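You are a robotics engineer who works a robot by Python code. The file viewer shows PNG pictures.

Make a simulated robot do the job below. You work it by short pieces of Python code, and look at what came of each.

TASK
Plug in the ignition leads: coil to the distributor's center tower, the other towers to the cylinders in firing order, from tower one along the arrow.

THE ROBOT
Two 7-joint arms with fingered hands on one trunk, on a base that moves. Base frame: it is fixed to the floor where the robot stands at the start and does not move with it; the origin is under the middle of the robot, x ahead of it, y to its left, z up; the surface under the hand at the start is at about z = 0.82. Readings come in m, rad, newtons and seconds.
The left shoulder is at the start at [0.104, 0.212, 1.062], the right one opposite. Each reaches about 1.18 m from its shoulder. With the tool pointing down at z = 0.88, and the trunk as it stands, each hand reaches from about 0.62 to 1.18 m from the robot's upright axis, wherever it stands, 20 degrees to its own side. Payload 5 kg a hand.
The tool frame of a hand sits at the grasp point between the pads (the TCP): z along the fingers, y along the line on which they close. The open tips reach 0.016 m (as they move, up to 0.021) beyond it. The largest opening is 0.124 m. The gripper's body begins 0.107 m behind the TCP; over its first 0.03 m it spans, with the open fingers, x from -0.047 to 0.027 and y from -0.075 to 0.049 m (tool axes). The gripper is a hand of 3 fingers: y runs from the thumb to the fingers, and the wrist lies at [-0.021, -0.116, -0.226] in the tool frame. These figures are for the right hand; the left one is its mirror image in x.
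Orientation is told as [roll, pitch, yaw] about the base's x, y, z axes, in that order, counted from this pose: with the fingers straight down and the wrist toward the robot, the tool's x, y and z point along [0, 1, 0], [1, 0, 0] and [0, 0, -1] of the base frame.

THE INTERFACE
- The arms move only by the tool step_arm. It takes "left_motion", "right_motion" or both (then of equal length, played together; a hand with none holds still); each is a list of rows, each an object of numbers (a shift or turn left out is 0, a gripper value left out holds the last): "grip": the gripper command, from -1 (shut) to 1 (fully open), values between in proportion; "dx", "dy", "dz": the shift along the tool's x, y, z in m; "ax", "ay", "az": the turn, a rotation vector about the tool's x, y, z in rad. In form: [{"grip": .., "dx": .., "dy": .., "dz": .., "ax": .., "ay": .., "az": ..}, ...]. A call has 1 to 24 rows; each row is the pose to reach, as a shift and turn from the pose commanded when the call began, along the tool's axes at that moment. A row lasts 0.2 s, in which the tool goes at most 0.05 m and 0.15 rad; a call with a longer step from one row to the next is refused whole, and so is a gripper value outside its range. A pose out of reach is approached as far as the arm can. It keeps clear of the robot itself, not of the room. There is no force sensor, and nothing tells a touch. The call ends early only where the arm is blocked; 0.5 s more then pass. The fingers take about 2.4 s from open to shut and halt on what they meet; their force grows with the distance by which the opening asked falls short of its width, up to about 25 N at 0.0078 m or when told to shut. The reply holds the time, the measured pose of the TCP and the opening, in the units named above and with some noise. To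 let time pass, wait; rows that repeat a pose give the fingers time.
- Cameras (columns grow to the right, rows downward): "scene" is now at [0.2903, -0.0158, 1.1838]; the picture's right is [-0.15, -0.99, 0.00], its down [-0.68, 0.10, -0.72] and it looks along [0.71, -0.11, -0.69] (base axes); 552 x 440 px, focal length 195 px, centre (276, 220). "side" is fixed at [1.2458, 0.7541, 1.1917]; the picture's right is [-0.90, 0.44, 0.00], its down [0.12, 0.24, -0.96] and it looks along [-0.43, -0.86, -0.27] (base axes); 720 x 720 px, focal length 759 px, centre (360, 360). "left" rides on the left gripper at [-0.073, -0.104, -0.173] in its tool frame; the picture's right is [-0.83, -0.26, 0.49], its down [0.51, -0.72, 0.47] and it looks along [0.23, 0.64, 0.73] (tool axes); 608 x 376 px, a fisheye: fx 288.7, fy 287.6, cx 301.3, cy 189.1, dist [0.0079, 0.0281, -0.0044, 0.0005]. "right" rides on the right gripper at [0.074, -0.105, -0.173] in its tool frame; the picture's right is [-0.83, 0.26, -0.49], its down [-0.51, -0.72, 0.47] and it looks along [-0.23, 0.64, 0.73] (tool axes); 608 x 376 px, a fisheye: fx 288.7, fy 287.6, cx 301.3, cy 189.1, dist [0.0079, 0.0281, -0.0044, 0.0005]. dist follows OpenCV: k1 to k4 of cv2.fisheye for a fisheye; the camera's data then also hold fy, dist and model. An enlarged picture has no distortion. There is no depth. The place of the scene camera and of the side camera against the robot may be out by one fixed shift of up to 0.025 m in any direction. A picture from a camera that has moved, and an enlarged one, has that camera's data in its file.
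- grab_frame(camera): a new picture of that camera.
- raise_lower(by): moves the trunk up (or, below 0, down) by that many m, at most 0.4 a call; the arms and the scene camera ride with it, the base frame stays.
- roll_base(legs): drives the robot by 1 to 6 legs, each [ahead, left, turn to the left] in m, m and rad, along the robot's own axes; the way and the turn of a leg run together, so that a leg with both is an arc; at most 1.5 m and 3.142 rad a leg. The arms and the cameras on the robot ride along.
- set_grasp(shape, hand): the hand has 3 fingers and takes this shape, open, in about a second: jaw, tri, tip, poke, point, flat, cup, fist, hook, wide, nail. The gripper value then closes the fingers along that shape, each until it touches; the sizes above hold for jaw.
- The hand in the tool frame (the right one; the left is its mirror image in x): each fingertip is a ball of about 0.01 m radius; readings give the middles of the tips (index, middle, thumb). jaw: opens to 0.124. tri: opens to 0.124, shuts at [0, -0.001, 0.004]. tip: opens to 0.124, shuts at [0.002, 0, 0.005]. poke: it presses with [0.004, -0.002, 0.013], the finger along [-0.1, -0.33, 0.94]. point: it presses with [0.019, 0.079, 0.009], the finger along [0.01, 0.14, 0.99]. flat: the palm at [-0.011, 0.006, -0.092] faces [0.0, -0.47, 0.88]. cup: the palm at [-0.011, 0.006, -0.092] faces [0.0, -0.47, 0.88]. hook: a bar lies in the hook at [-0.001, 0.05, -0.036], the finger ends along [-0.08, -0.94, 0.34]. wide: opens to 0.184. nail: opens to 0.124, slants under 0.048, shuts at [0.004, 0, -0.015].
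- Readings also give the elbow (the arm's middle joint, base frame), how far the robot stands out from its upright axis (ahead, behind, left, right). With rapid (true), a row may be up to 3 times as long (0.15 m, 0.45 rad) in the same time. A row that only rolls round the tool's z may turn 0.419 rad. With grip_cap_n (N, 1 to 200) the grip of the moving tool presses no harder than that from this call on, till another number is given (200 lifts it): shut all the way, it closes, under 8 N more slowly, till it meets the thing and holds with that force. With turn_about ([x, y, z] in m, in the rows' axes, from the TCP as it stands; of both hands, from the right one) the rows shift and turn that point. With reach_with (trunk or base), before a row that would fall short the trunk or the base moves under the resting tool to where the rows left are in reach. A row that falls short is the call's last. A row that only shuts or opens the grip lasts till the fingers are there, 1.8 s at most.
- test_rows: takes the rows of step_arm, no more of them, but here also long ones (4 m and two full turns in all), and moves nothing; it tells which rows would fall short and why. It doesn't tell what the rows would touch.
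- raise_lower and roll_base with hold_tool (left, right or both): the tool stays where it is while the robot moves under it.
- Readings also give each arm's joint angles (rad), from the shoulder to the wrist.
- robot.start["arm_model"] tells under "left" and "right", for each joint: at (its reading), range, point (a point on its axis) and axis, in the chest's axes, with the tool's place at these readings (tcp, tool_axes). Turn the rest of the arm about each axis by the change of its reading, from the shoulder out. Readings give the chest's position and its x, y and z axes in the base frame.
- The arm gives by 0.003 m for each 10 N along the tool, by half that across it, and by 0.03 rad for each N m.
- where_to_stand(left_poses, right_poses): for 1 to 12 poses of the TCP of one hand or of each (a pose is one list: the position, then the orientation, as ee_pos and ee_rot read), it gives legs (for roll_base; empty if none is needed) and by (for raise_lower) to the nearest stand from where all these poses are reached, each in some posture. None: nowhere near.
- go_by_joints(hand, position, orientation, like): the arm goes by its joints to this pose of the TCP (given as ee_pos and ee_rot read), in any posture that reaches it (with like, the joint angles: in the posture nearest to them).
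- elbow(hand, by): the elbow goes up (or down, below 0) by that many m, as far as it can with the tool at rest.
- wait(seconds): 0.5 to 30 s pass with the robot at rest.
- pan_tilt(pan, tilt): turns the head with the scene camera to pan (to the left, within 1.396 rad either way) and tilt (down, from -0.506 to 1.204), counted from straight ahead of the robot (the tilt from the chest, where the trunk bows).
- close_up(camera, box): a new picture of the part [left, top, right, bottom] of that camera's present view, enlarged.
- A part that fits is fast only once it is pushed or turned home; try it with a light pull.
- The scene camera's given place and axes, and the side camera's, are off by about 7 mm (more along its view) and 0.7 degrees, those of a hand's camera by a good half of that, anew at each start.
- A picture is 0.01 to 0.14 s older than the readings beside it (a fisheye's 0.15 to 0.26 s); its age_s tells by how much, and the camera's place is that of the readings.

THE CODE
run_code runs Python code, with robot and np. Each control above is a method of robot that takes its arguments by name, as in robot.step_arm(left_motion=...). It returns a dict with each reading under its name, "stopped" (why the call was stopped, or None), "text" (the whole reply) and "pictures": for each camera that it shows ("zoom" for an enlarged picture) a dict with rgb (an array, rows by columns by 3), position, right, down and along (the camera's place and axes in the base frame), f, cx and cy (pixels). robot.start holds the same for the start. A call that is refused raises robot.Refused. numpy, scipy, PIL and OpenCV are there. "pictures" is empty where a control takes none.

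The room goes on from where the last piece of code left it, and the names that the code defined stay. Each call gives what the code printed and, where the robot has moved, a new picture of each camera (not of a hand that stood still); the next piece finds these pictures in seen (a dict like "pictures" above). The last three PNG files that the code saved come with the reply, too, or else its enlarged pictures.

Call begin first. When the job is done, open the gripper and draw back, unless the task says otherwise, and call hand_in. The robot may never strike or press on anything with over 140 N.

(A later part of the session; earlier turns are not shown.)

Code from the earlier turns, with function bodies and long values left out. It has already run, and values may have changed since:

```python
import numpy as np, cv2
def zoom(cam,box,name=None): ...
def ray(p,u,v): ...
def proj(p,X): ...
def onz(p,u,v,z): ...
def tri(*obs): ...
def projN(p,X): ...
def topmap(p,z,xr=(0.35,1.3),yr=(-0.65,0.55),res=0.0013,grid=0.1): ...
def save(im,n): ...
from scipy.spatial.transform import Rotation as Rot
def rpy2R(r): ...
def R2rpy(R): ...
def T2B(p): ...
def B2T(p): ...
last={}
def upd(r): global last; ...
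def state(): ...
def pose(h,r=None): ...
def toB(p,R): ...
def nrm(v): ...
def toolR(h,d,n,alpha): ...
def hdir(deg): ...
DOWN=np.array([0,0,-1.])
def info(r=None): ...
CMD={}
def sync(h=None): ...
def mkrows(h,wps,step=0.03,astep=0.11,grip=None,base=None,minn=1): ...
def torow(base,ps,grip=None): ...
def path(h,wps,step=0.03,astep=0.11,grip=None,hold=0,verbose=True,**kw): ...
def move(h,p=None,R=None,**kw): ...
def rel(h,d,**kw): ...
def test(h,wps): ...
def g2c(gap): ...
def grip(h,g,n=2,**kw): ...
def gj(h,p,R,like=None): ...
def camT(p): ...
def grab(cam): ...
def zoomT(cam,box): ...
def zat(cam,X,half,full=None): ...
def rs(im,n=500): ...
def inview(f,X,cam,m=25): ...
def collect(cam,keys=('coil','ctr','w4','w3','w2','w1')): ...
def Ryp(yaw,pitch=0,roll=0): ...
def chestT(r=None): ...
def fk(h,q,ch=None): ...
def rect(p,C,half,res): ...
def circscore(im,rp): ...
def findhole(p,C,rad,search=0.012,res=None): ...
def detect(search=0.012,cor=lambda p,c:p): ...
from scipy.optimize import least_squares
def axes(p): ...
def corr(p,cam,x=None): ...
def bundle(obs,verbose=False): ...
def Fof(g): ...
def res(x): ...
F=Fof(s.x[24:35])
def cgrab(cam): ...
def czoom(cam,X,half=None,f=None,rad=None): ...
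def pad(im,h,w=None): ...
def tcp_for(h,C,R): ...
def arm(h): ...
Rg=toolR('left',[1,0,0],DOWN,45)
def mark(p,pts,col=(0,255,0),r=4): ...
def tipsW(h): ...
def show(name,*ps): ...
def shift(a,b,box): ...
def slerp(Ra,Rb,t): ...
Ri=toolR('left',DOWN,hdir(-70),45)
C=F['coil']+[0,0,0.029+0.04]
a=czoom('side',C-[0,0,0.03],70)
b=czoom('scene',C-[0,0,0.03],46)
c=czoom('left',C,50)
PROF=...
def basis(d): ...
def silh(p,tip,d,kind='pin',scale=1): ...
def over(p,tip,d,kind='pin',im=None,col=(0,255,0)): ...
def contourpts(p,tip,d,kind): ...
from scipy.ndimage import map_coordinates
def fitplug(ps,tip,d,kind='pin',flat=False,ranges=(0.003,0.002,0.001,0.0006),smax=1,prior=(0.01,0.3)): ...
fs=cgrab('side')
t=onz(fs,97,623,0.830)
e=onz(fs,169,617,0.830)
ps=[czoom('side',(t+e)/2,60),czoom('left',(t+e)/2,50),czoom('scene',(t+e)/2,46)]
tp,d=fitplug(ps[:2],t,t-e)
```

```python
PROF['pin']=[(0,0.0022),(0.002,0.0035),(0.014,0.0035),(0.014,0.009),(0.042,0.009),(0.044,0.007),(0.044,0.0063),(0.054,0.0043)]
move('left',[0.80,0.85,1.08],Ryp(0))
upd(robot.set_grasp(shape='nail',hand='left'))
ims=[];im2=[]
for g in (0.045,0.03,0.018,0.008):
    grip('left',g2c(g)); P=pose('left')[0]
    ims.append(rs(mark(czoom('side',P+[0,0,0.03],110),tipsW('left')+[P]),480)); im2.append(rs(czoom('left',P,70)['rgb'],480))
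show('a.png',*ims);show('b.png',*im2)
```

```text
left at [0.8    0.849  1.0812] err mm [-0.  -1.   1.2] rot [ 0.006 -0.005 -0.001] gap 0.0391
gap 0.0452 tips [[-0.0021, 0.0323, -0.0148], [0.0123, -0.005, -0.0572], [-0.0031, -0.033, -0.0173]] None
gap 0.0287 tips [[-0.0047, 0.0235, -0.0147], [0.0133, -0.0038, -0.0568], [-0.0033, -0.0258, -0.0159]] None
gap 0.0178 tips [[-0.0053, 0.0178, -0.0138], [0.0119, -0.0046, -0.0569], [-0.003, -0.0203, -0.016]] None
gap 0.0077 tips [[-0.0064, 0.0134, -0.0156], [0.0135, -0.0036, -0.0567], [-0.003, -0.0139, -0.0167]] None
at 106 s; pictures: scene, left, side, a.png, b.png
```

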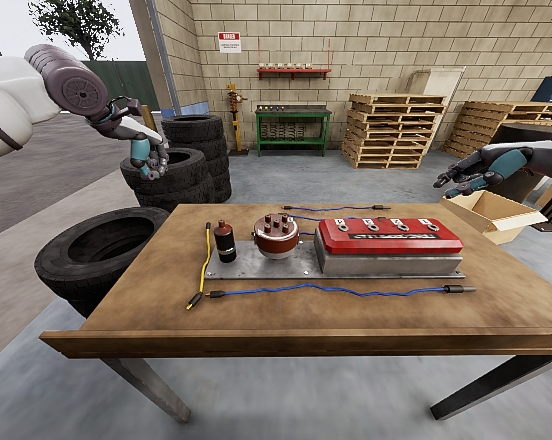

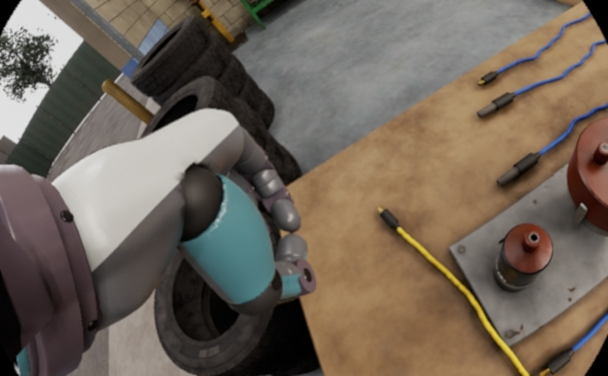

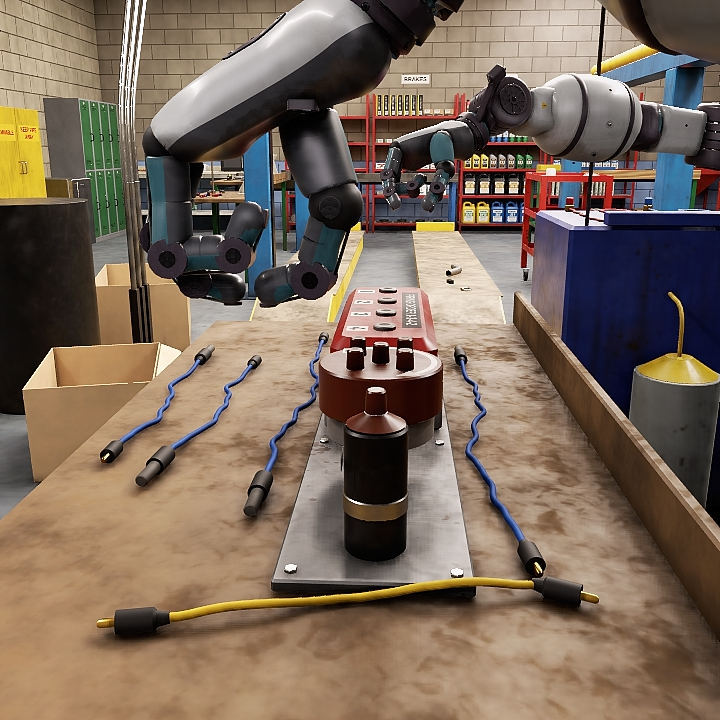

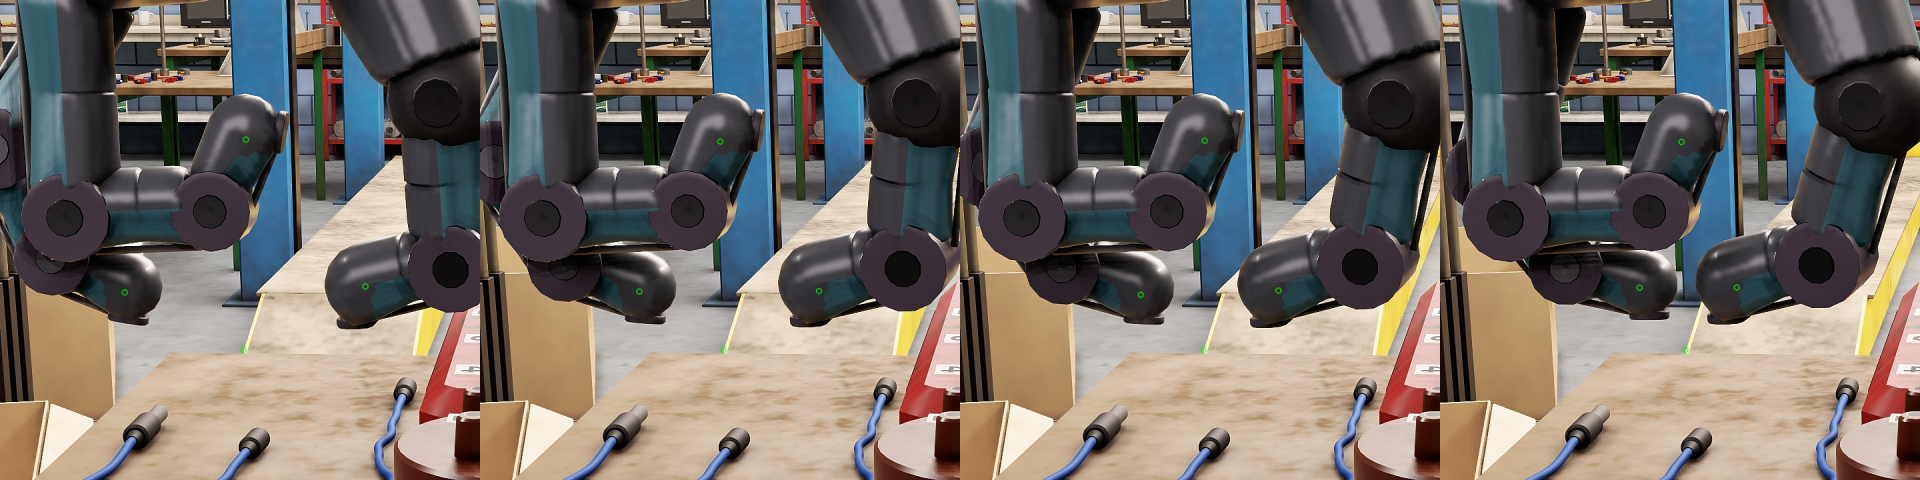

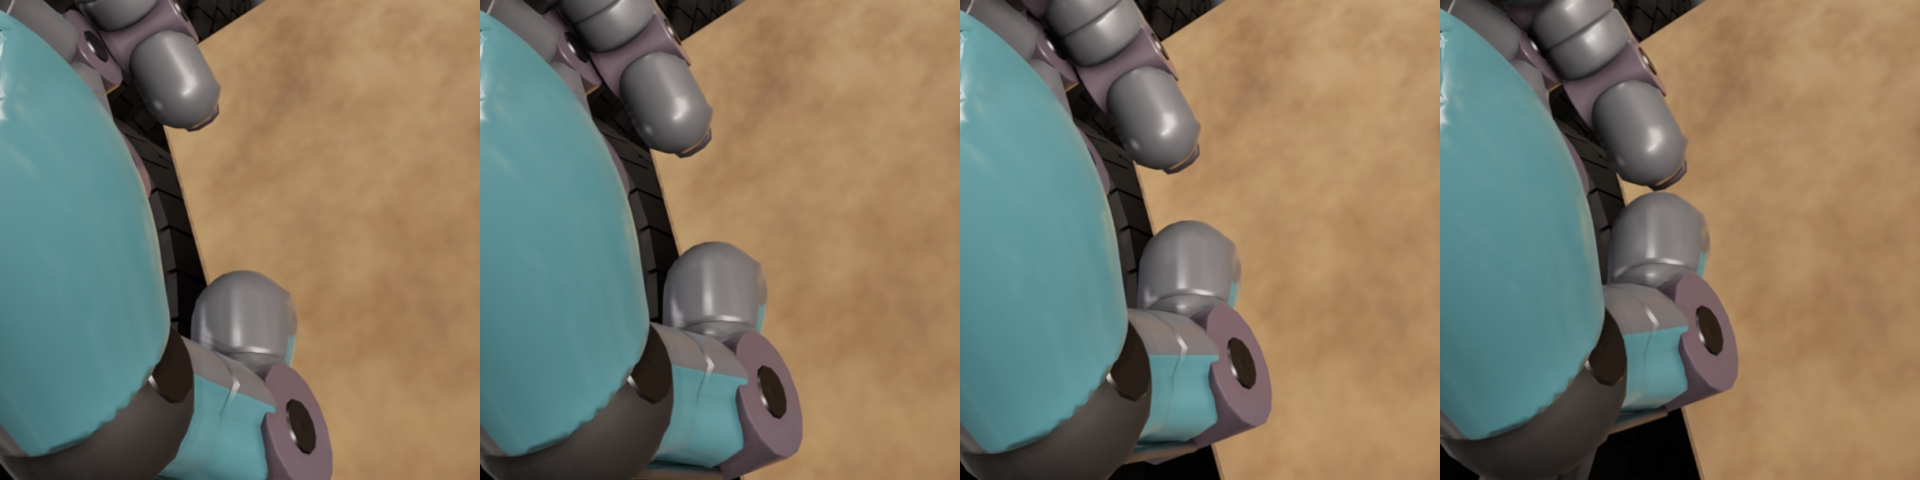

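```python
upd(robot.set_grasp(shape='tri',hand='left')); grip('left',g2c(0.036)); 
d=nrm([d[0],d[1],0]); tipY=np.array([tp[0],tp[1]-0.001,0.830]); dY=d
Rg=toolR('left',dY,DOWN,0)
TRIC={'left':np.array([0.0008,0.0,0.0045]),'right':np.array([-0.0008,0.0,0.0045])}
Cg=tipY-dY*0.028
Pg=Cg-Rg@TRIC['left']
print(test('left',[([0.9,0.83,1.0],Rg),(Pg,Rg)]))
path('left',[([0.9,0.83,1.02],Rg),(Pg+[0,0,0.025],Rg)]); arm('left')
a=czoom('side',Cg+[0,0,0.01],60);b=czoom('left',Cg+[0,0,0.01],50);T=tipsW('left');print(T,Cg)
show('a.png',mark(a,T+[Cg]),over(b,tipY,dY,im=mark(b,T+[Cg])))
```

```text
gap 0.0365 tips [[-0.012, 0.0265, 0.0047], [0.0122, 0.0278, 0.005], [0.0, -0.0286, 0.0033]] None
every row is in reach
left fingertips at the last pose, as now bent (base frame): [[1.159, 0.215, 0.83], [1.181, 0.206, 0.83], [1.188, 0.264, 0.832]]
left at [0.9088 0.787  0.8605] err mm [-0.6  0.9  1. ] rot [-0.002 -0.002 -0.003] gap 0.0365
left elbow [0.47  0.98  1.098] wrist [0.906 0.903 1.086] q [1.901, 0.658, -1.321, 0.935, 1.963, -1.293, -1.208]
[array([0.9023, 0.7572, 0.855 ]), array([0.9263, 0.7622, 0.8556]), array([0.9032, 0.8151, 0.8571])] [0.9103 0.7863 0.83  ]
at 114 s; pictures: scene, left, side, a.png
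```

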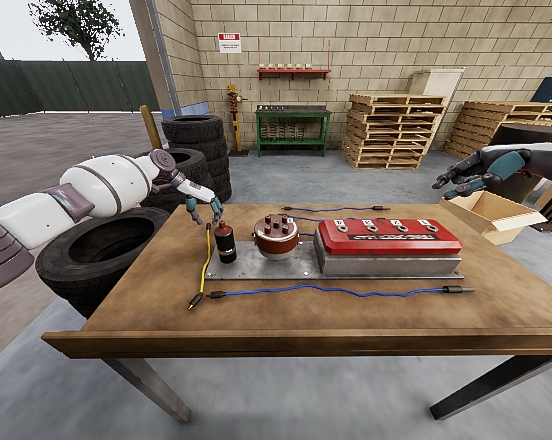

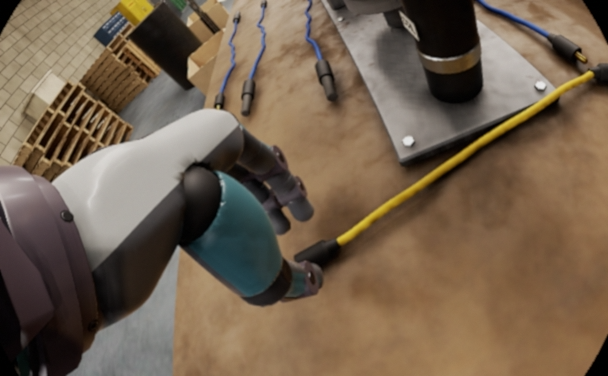

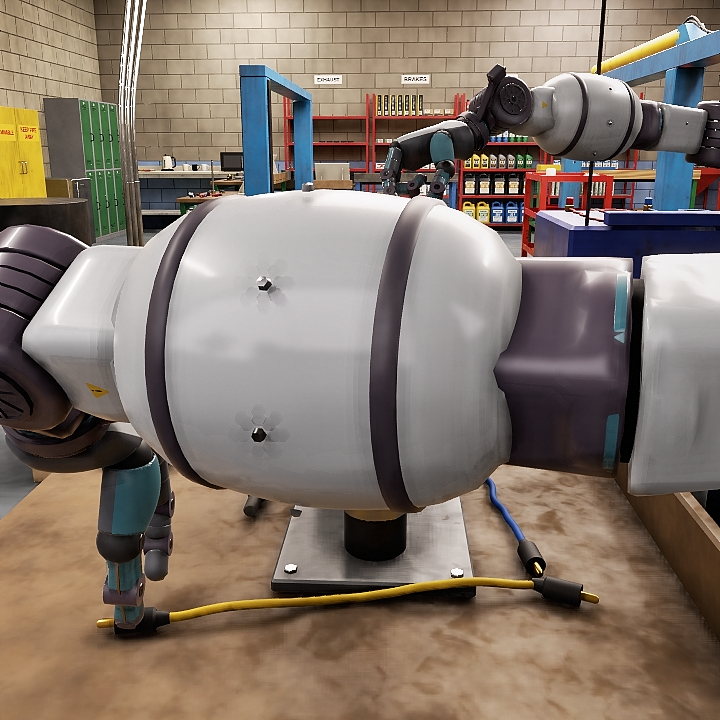

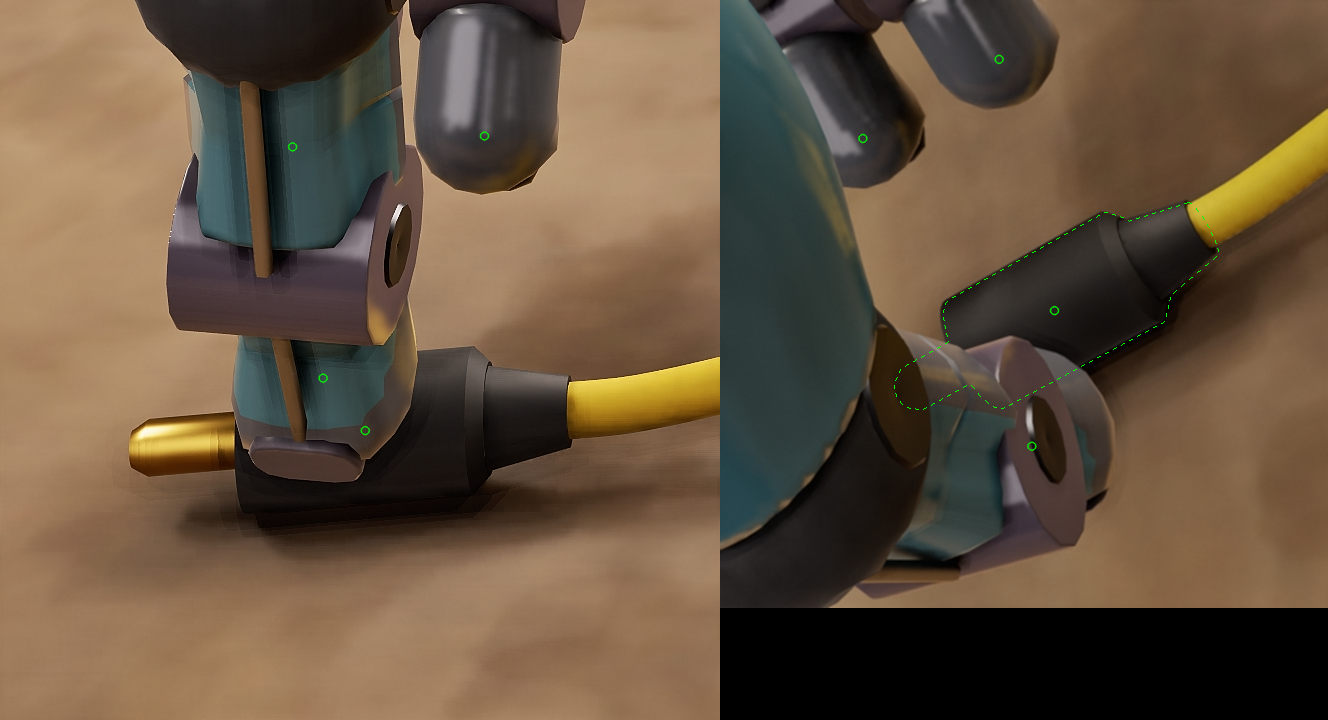

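```python
Rg=toolR('left',dY,DOWN,0)@Rot.from_euler('x',-2,degrees=True).as_matrix()
Pg=Cg-Rg@TRIC['left']
move('left',Pg+[0,0,0.005],Rg,step=0.008)
a0=czoom('side',Cg,60); fs=cgrab('side')
uv=proj(a0,tipsW('left')[2]).astype(int); box=(uv[0]-90,uv[1]-160,uv[0]+70,uv[1]+40)
for dz in (0.0035,0.002,0.0005,-0.001):
    move('left',Pg+[0,0,dz],Rg)
    a=czoom('side',Cg,60,fs);print(dz,shift(a0,a,box),last['left_fingertips'])
b=czoom('left',Cg,50);T=tipsW('left')
show('a.png',mark(a,T+[Cg]),over(b,tipY,dY,im=mark(b,T+[Cg])))
```

```text
left at [0.9088 0.787  0.8407] err mm [-0.6  0.7  1.2] rot [ 0.002 -0.003  0.002] gap 0.0365
left at [0.9099 0.7862 0.8388] err mm [ 0.4 -0.1  0.8] rot [ 0.002 -0.002  0.002] gap 0.0365
0.0035 (np.int64(3), np.int64(14), 0.98) [[-0.0123, 0.0279, 0.0055], [0.0122, 0.0278, 0.005], [0.0, -0.0286, 0.0033]]
left at [0.9099 0.786  0.8383] err mm [ 0.4 -0.3  1.8] rot [ 0.003 -0.002 -0.001] gap 0.0365
0.002 (np.int64(4), np.int64(22), 0.98) [[-0.0123, 0.0279, 0.0055], [0.0122, 0.0278, 0.005], [0.0, -0.0286, 0.0033]]
left at [0.9108 0.7862 0.8376] err mm [ 1.4 -0.1  2.6] rot [ 0.006 -0.003 -0.   ] gap 0.0369
0.0005 (np.int64(5), np.int64(23), 0.98) [[-0.0123, 0.0279, 0.0055], [0.0122, 0.0278, 0.005], [0.0, -0.0286, 0.0033]]
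left at [0.9109 0.7862 0.8381] err mm [ 1.4 -0.1  4.6] rot [ 0.006 -0.004 -0.001] gap 0.0352
-0.001 (np.int64(6), np.int64(19), 0.98) [[-0.0123, 0.0279, 0.0055], [0.0122, 0.0278, 0.005], [-0.0004, -0.028, 0.0037]]
at 117 s; pictures: scene, left, side, a.png
```

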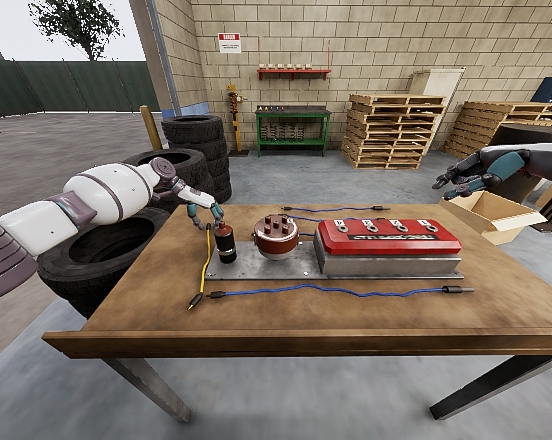

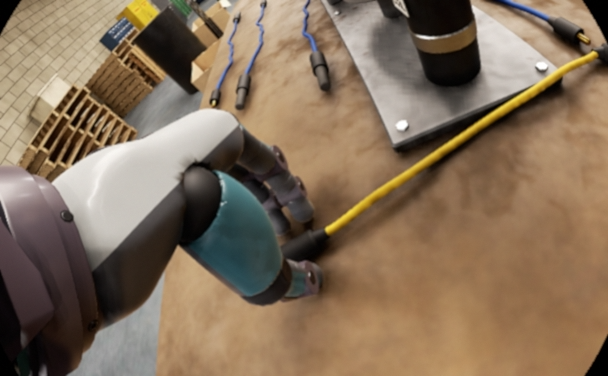

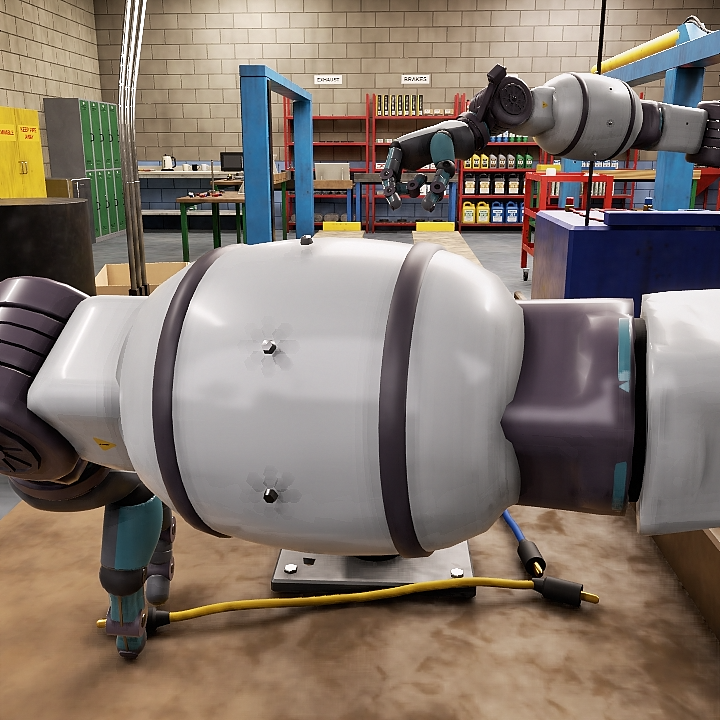

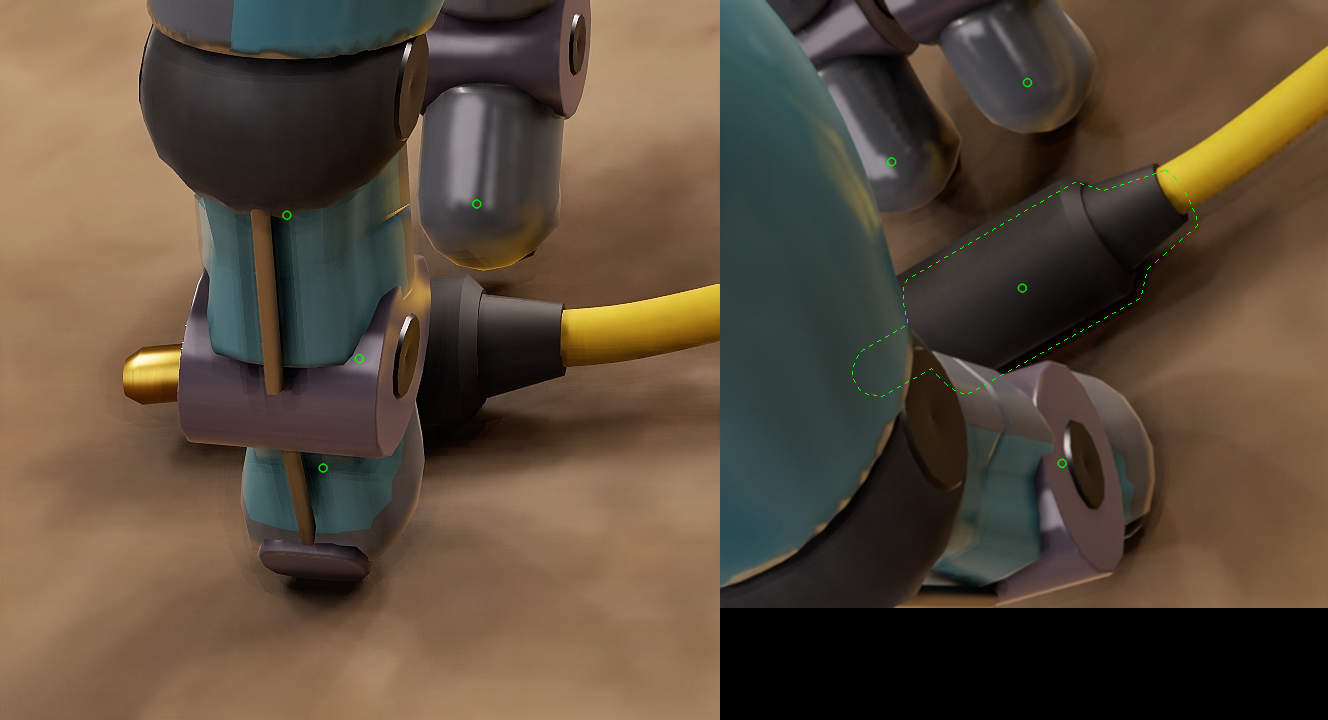

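```python
move('left',Pg+[0,0,0.0022]+dY*0.0,Rg)
grip('left',g2c(0.022),grip_cap_n=12);grip('left',-1)
ims=[czoom('left',Cg,40)]
rel('left',[0,0,0.02],step=0.008); print(last['left_fingertips'])
fl=cgrab('left'); box=[265,200,345,280]
ims=[]
for w in (0,5,15):
    if w: upd(robot.wait(seconds=w))
    ims.append(zoomT('left',[255,195,355,295])); print(last['left_finger_gap'],last['left_fingertips'])
show('a.png',*ims)
show('b.png',czoom('side',Cg+[0,0,0.02],60),czoom('scene',Cg+[0,0,0.02],46))
```

```text
left at [0.9104 0.7862 0.8375] err mm [ 0.9 -0.1  0.8] rot [ 0.005 -0.002 -0.002] gap 0.0355
gap 0.022 tips [[-0.0131, 0.0208, 0.0045], [0.0122, 0.0207, 0.0053], [-0.0001, -0.0222, 0.003]] None
gap 0.0099 tips [[-0.0121, 0.015, 0.0059], [0.0122, 0.0147, 0.0051], [0.0006, -0.0165, 0.0037]] None
left at [0.908  0.7869 0.858 ] err mm [-1.4  0.6  1.3] rot [ 0.004 -0.001 -0.003] gap 0.0099
[[-0.0121, 0.015, 0.0059], [0.0113, 0.0137, 0.0047], [0.0006, -0.0165, 0.0037]]
0.0099 [[-0.0121, 0.015, 0.0059], [0.0113, 0.0137, 0.0047], [0.0006, -0.0165, 0.0037]]
0.0094 [[-0.0121, 0.015, 0.0059], [0.0121, 0.0146, 0.0052], [0.0006, -0.0165, 0.0037]]
0.01 [[-0.0129, 0.0149, 0.0048], [0.0132, 0.0156, 0.0053], [0.0006, -0.0165, 0.0037]]
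at 142 s; pictures: scene, left, side, a.png, b.png
```

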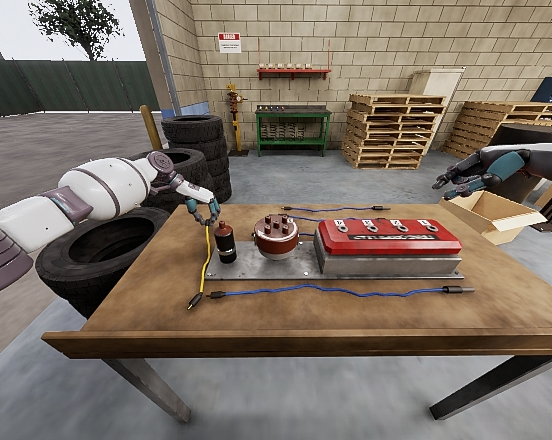

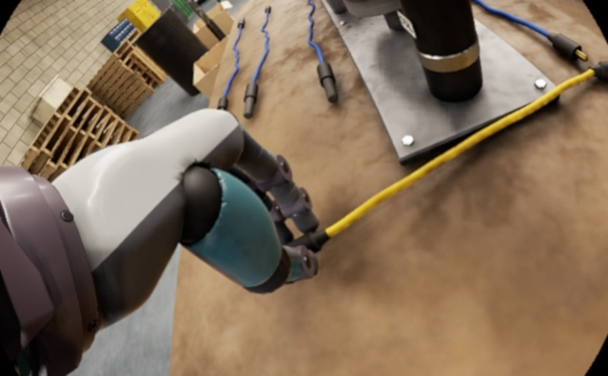

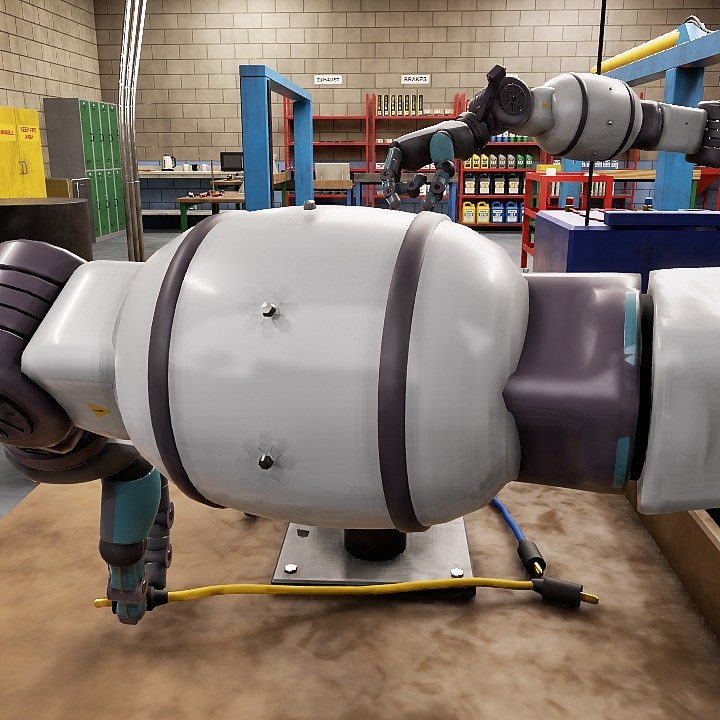

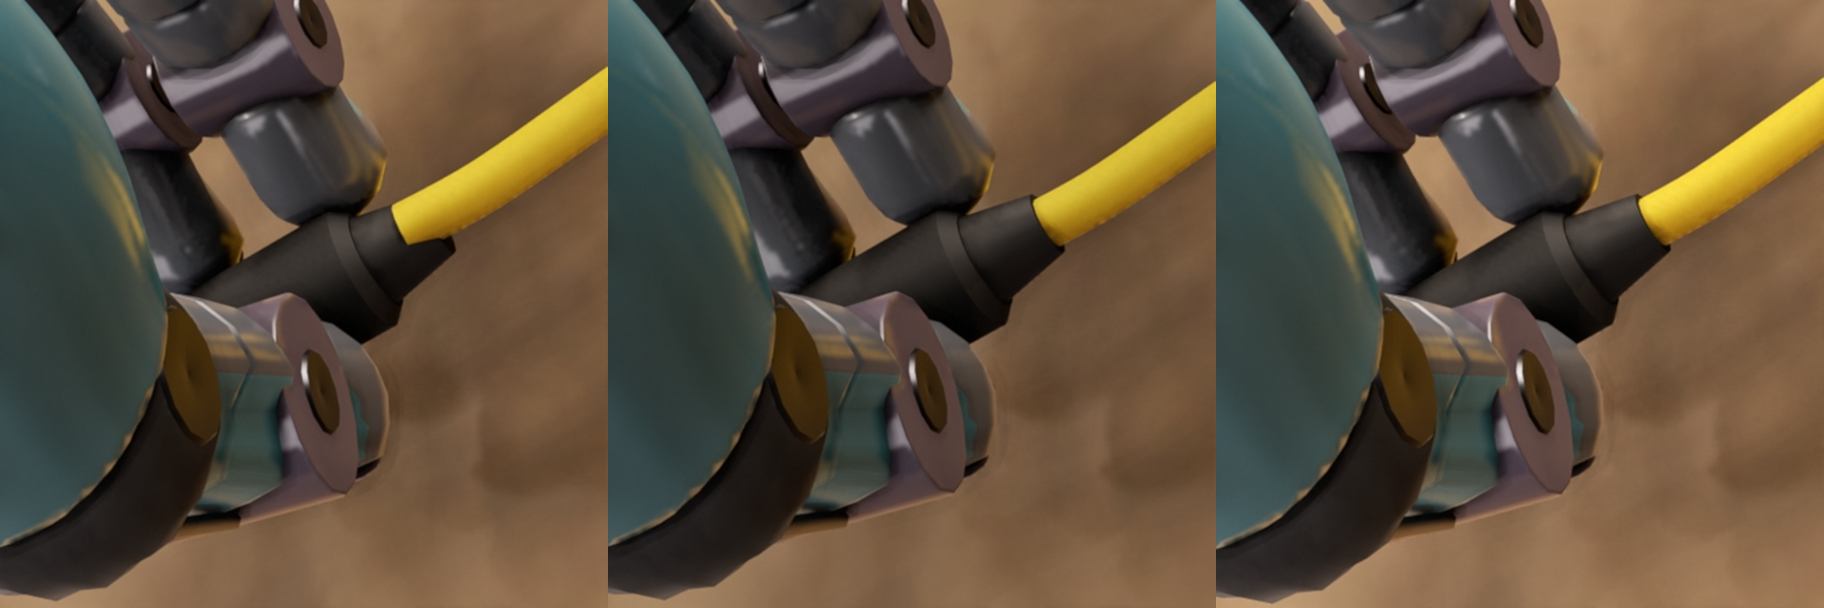

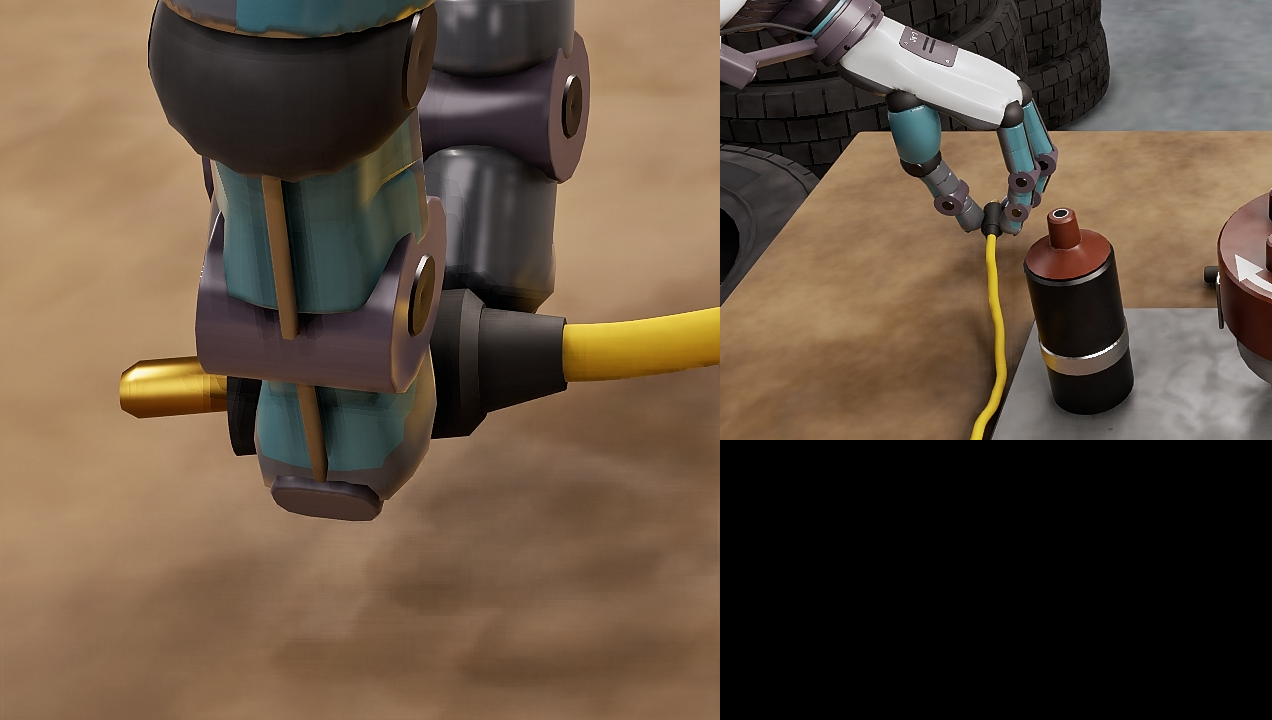

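```python
def settle(): upd(robot.wait(seconds=0.5))
def inhand(h,tip,d):
    p,R=CMD[h]; return R.T@(tip-p),R.T@d
def fromhand(h,ih,pr=None):
    p,R=pr or CMD[h]; return p+R@ih[0],R@ih[1]
g0=tipY+[0,0,0.02]
ps=[czoom('side',Cg+[0,0,0.02],60),czoom('left',Cg+[0,0,0.02],45)]
tp,d=fitplug(ps,g0,dY,ranges=(0.002,0.001,0.0006))
IH=inhand('left',tp,d);print(IH, IH[0]-IH[1]*0.028)
show('a.png',*[over(p,tp,d) for p in ps])
HB={'left':[255,195,355,295],'right':[253,195,353,295]}
def hshot(h): return zoomT(h,HB[h])
ref=hshot('left')
Ri=toolR('left',DOWN,hdir(-70),0)@Rot.from_euler('x',-2,degrees=True).as_matrix()
print(test('left',[([0.89,0.78,0.92],Rg),([0.85,0.77,0.97],slerp(Rg,Ri,0.5)),([0.76,0.71,1.04],Ri),(F['coil']+[0,0,0.014],Ri)]))
```

```text
fit tip [0.9379 0.7932 0.8488] d [ 0.98   0.199 -0.007] n 195 inl 0.87
(array([ 0.0293, -0.0013,  0.0078]), array([1.    , 0.0011, 0.0067])) [ 0.0013 -0.0014  0.0076]
every row is in reach
left fingertips at the last pose, as now bent (base frame): [[0.98, 0.215, 1.009], [0.98, 0.215, 0.983], [0.949, 0.221, 0.996]]
at 142 s; pictures: scene, side, a.png
```

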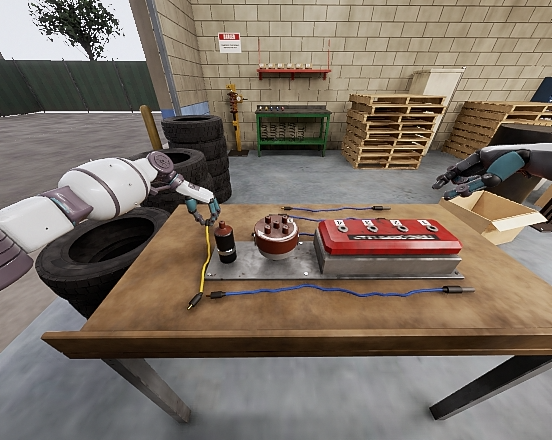

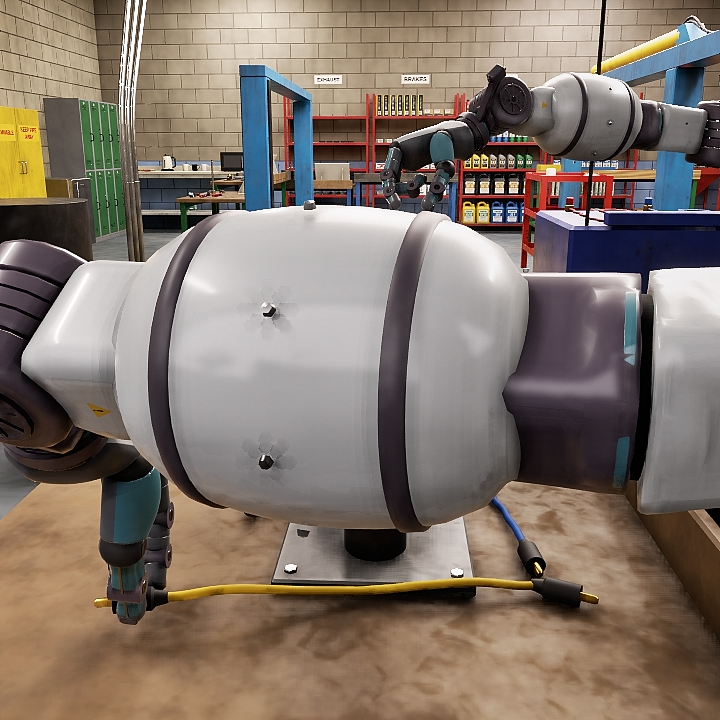

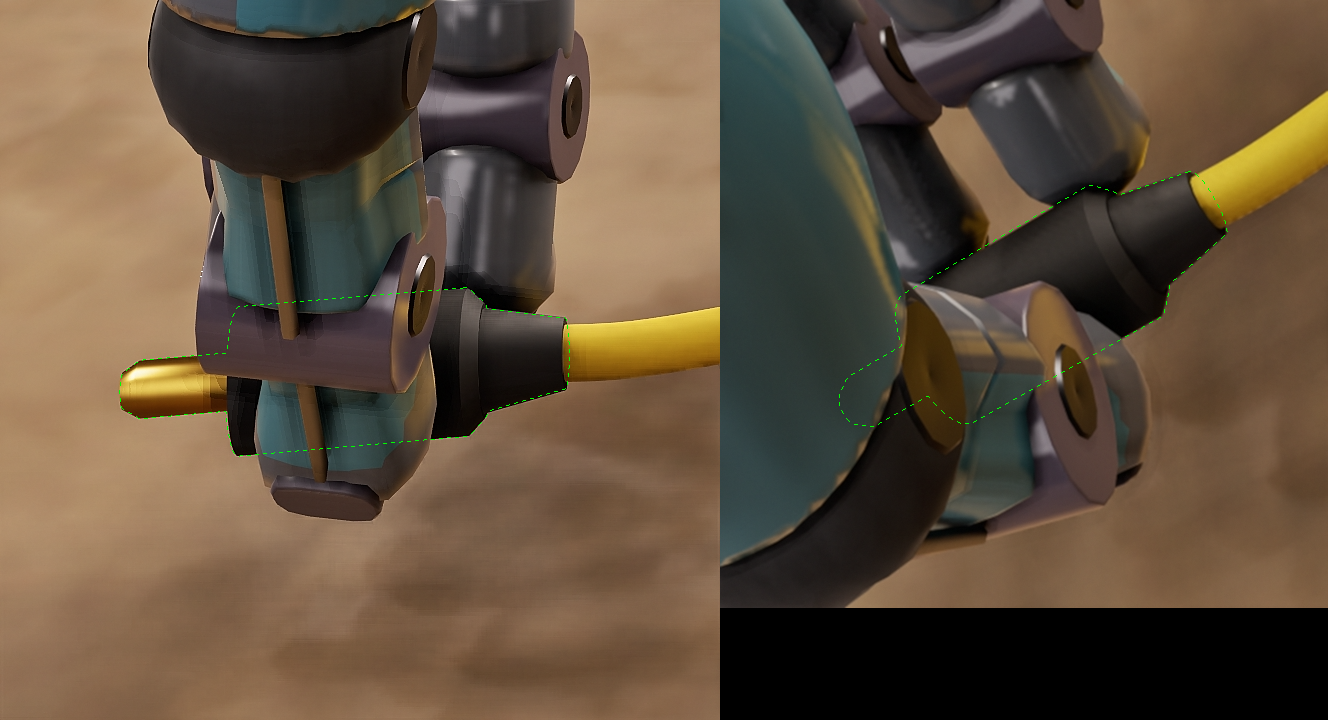

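```python
def slip(h,ref):
    s=hshot(h); return s
def carry(h,wps,thr=0.002,**kw):
    g0=last[h+'_finger_gap']; ims=[]
    for p,R in wps:
        ok=move(h,p,R,step=0.02,astep=0.08,verbose=False,**kw); settle()
        P=fk(h,last[h+'_joint angles'])[2]
        print(np.round(p,3),'gap',last[h+'_finger_gap'],last[h+'_fingertips'],'elb',P[3].round(2),'wr',P[5].round(2)); ims.append(rs(hshot(h)['rgb'],380))
        if not ok or abs(last[h+'_finger_gap']-g0)>thr: print('STOP'); break
    return ims
ims=carry('left',[([0.90,0.785,0.89],slerp(Rg,Ri,0.15)),([0.885,0.78,0.92],slerp(Rg,Ri,0.3)),([0.865,0.775,0.95],slerp(Rg,Ri,0.5)),([0.84,0.765,0.98],slerp(Rg,Ri,0.7))])
show('a.png',rs(ref['rgb'],380),*ims)
```

```text
[0.9   0.785 0.89 ] gap 0.0089 [[-0.0118, 0.015, 0.0048], [0.0127, 0.0152, 0.0057], [0.0011, -0.0176, 0.0037]] elb [0.45 1.   1.09] wr [0.89 0.96 1.08]
[0.885 0.78  0.92 ] gap 0.0096 [[-0.0118, 0.0135, 0.0052], [0.0127, 0.0152, 0.0057], [0.0007, -0.016, 0.0024]] elb [0.42 1.03 1.07] wr [0.86 0.99 1.07]
[0.865 0.775 0.95 ] gap 0.0 [[-0.0118, 0.005, 0.0046], [0.0116, 0.0048, 0.0039], [0.0001, -0.0066, 0.0034]] elb [0.37 1.08 1.05] wr [0.8  1.01 1.04]
STOP
at 148 s; pictures: scene, left, side, a.png
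```

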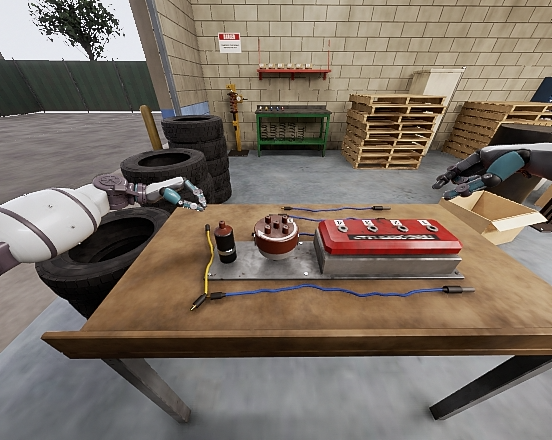

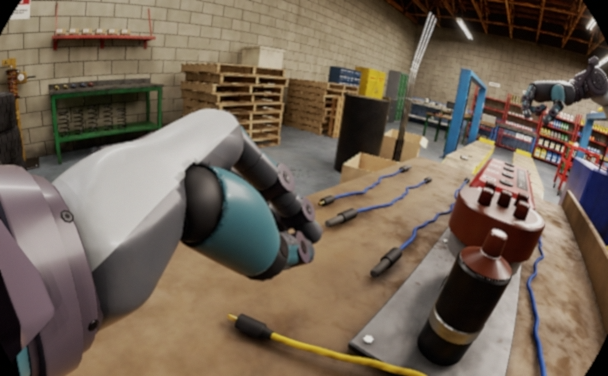

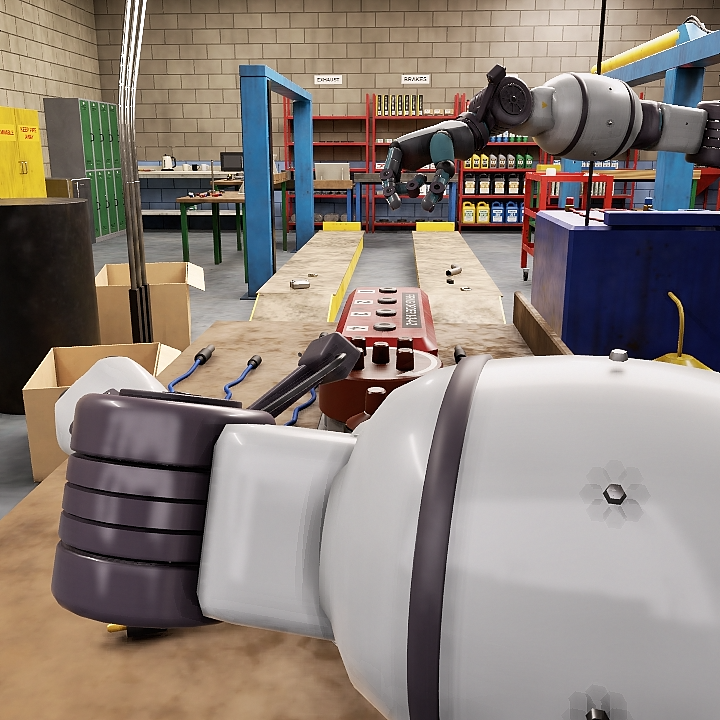

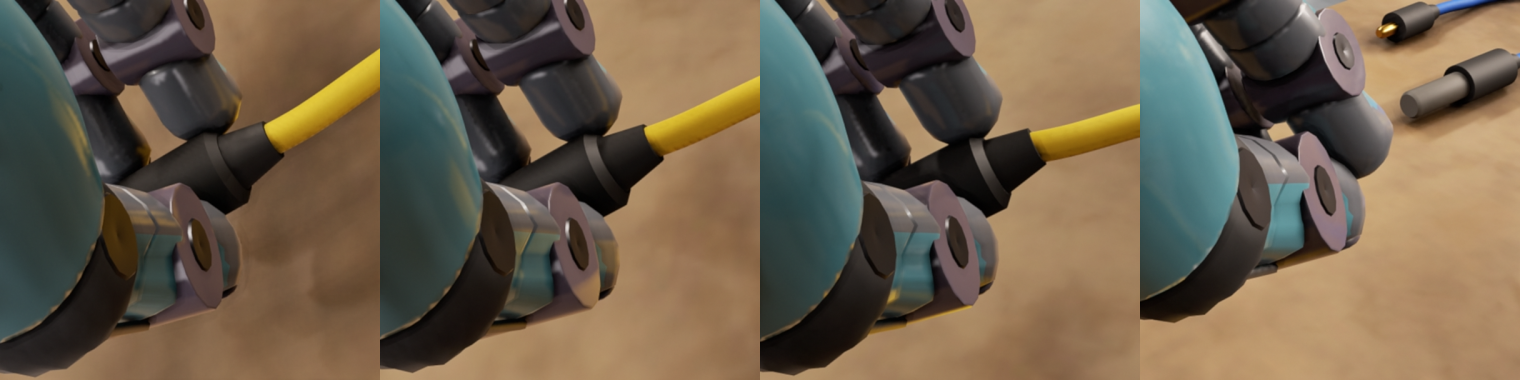

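```python
move('left',[0.88,0.80,0.96],Rg,grip=g2c(0.034),grip_cap_n=200); settle()
def locate(cams,tip,d,kind='pin',ranges=(0.006,0.004,0.002,0.001,0.0006),name='a.png',rad=0.05,**kw):
    L=PROF[kind][-1][0]; d=nrm(d); ps=[czoom(c,np.array(tip)-d*L/2,rad=rad) for c in cams]
    tp,dd=fitplug(ps,tip,d,kind,ranges=ranges,**kw)
    if name: show(name,*[over(p,tp,dd,kind) for p in ps])
    return tp,dd
```

```text
left at [0.8813 0.7994 0.9614] err mm [ 1.3 -0.6  1.4] rot [ 0.001  0.    -0.003] gap 0.0306
at 152 s; pictures: scene, left, side
```

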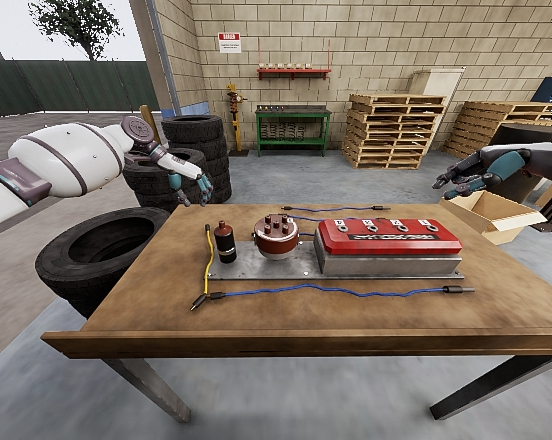

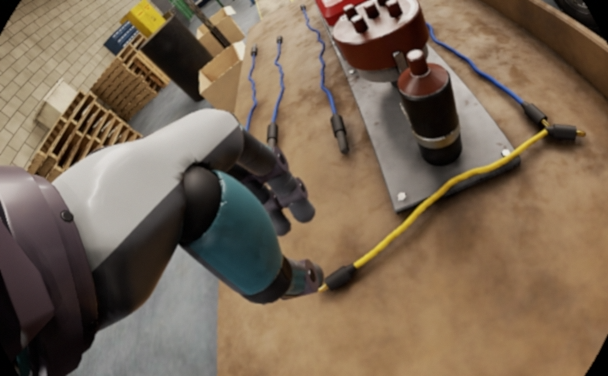

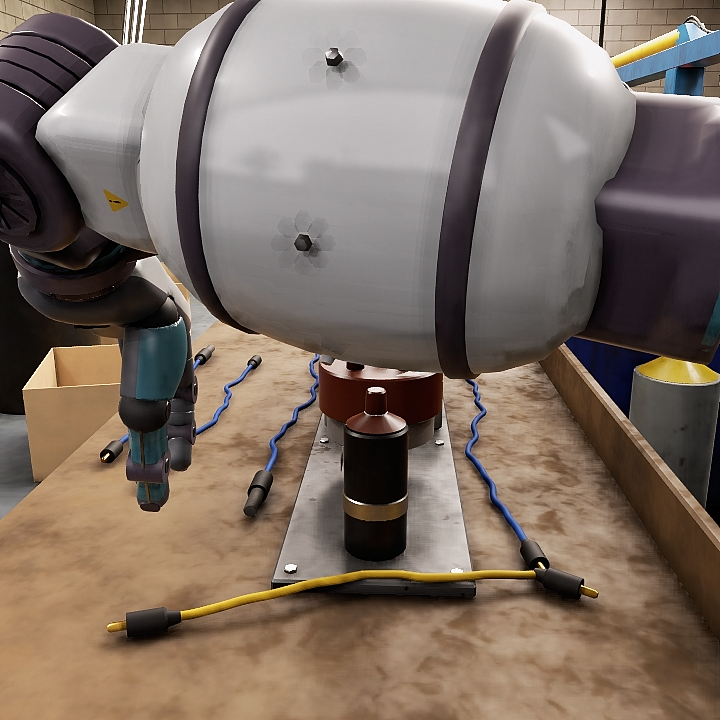

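```python
fs=cgrab('side'); t=onz(fs,108,628,0.830); e=onz(fs,181,616,0.830)
tp,d=locate(['side','left'],t,t-e,name='b.png')
dY=nrm([d[0],d[1],0]); tipY=np.array([tp[0],tp[1],0.830])
def RX(deg): return Rot.from_euler('x',deg,degrees=True).as_matrix()
Rg=toolR('left',dY,DOWN,0)@RX(-2)
Cg=tipY-dY*0.0275
Pg=Cg-Rg@TRIC['left']
path('left',[(Pg+[0,0,0.03],Rg)],grip=g2c(0.032)); move('left',Pg+[0,0,0.003],Rg,step=0.008)
grip('left',g2c(0.017))
move('left',Pg+[0,0,0.0002],Rg); settle()
ims=[rs(hshot('left')['rgb'],480)]
for g in (0.011,0.005):
    grip('left',g2c(g)); settle(); ims.append(rs(hshot('left')['rgb'],480))
rel('left',[0,0,0.025],step=0.008); settle(); print(last['left_fingertips']); ims.append(rs(hshot('left')['rgb'],480))
tp,d=locate(['side','left'],tipY+[0,0,0.024],dY,ranges=(0.002,0.001,0.0006),name='c.png',rad=0.035)
IH=inhand('left',tp,d);print(IH, IH[0]-IH[1]*0.028)
show('a.png',*ims)
```

```text
fit tip [0.9283 0.7971 0.8303] d [0.941 0.339 0.006] n 301 inl 0.89
left at [0.8995 0.7877 0.8648] err mm [-2.1  0.   0.3] rot [0.001 0.005 0.001] gap 0.0306
left at [0.9037 0.7882 0.8385] err mm [2.1 0.6 1. ] rot [0.001 0.005 0.001] gap 0.0306
gap 0.0161 tips [[-0.0132, 0.0175, 0.0054], [0.0114, 0.0184, 0.0056], [0.0001, -0.0199, 0.0043]] None
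left at [0.9021 0.7876 0.8377] err mm [ 0.5 -0.1  3. ] rot [0.002 0.003 0.001] gap 0.0165
gap 0.0142 tips [[-0.0125, 0.0155, 0.005], [0.012, 0.0159, 0.0048], [0.0004, -0.016, 0.0029]] None
gap 0.012 tips [[-0.0133, 0.0143, 0.0052], [0.0128, 0.016, 0.0037], [0.0003, -0.0158, 0.0028]] None
left at [0.9029 0.7868 0.8598] err mm [ 1.3 -0.9  0.1] rot [ 0.002  0.003 -0.001] gap 0.0121
[[-0.0124, 0.0139, 0.0049], [0.0128, 0.016, 0.0037], [0.0003, -0.0158, 0.0028]]
fit tip [0.9287 0.7977 0.8544] d [0.948 0.319 0.004] n 217 inl 0.92
(array([ 0.0289, -0.0005,  0.0052]), array([ 0.9998,  0.0222, -0.0027])) [ 0.0009 -0.0011  0.0053]
at 161 s; pictures: scene, left, side, b.png, c.png, a.png
```

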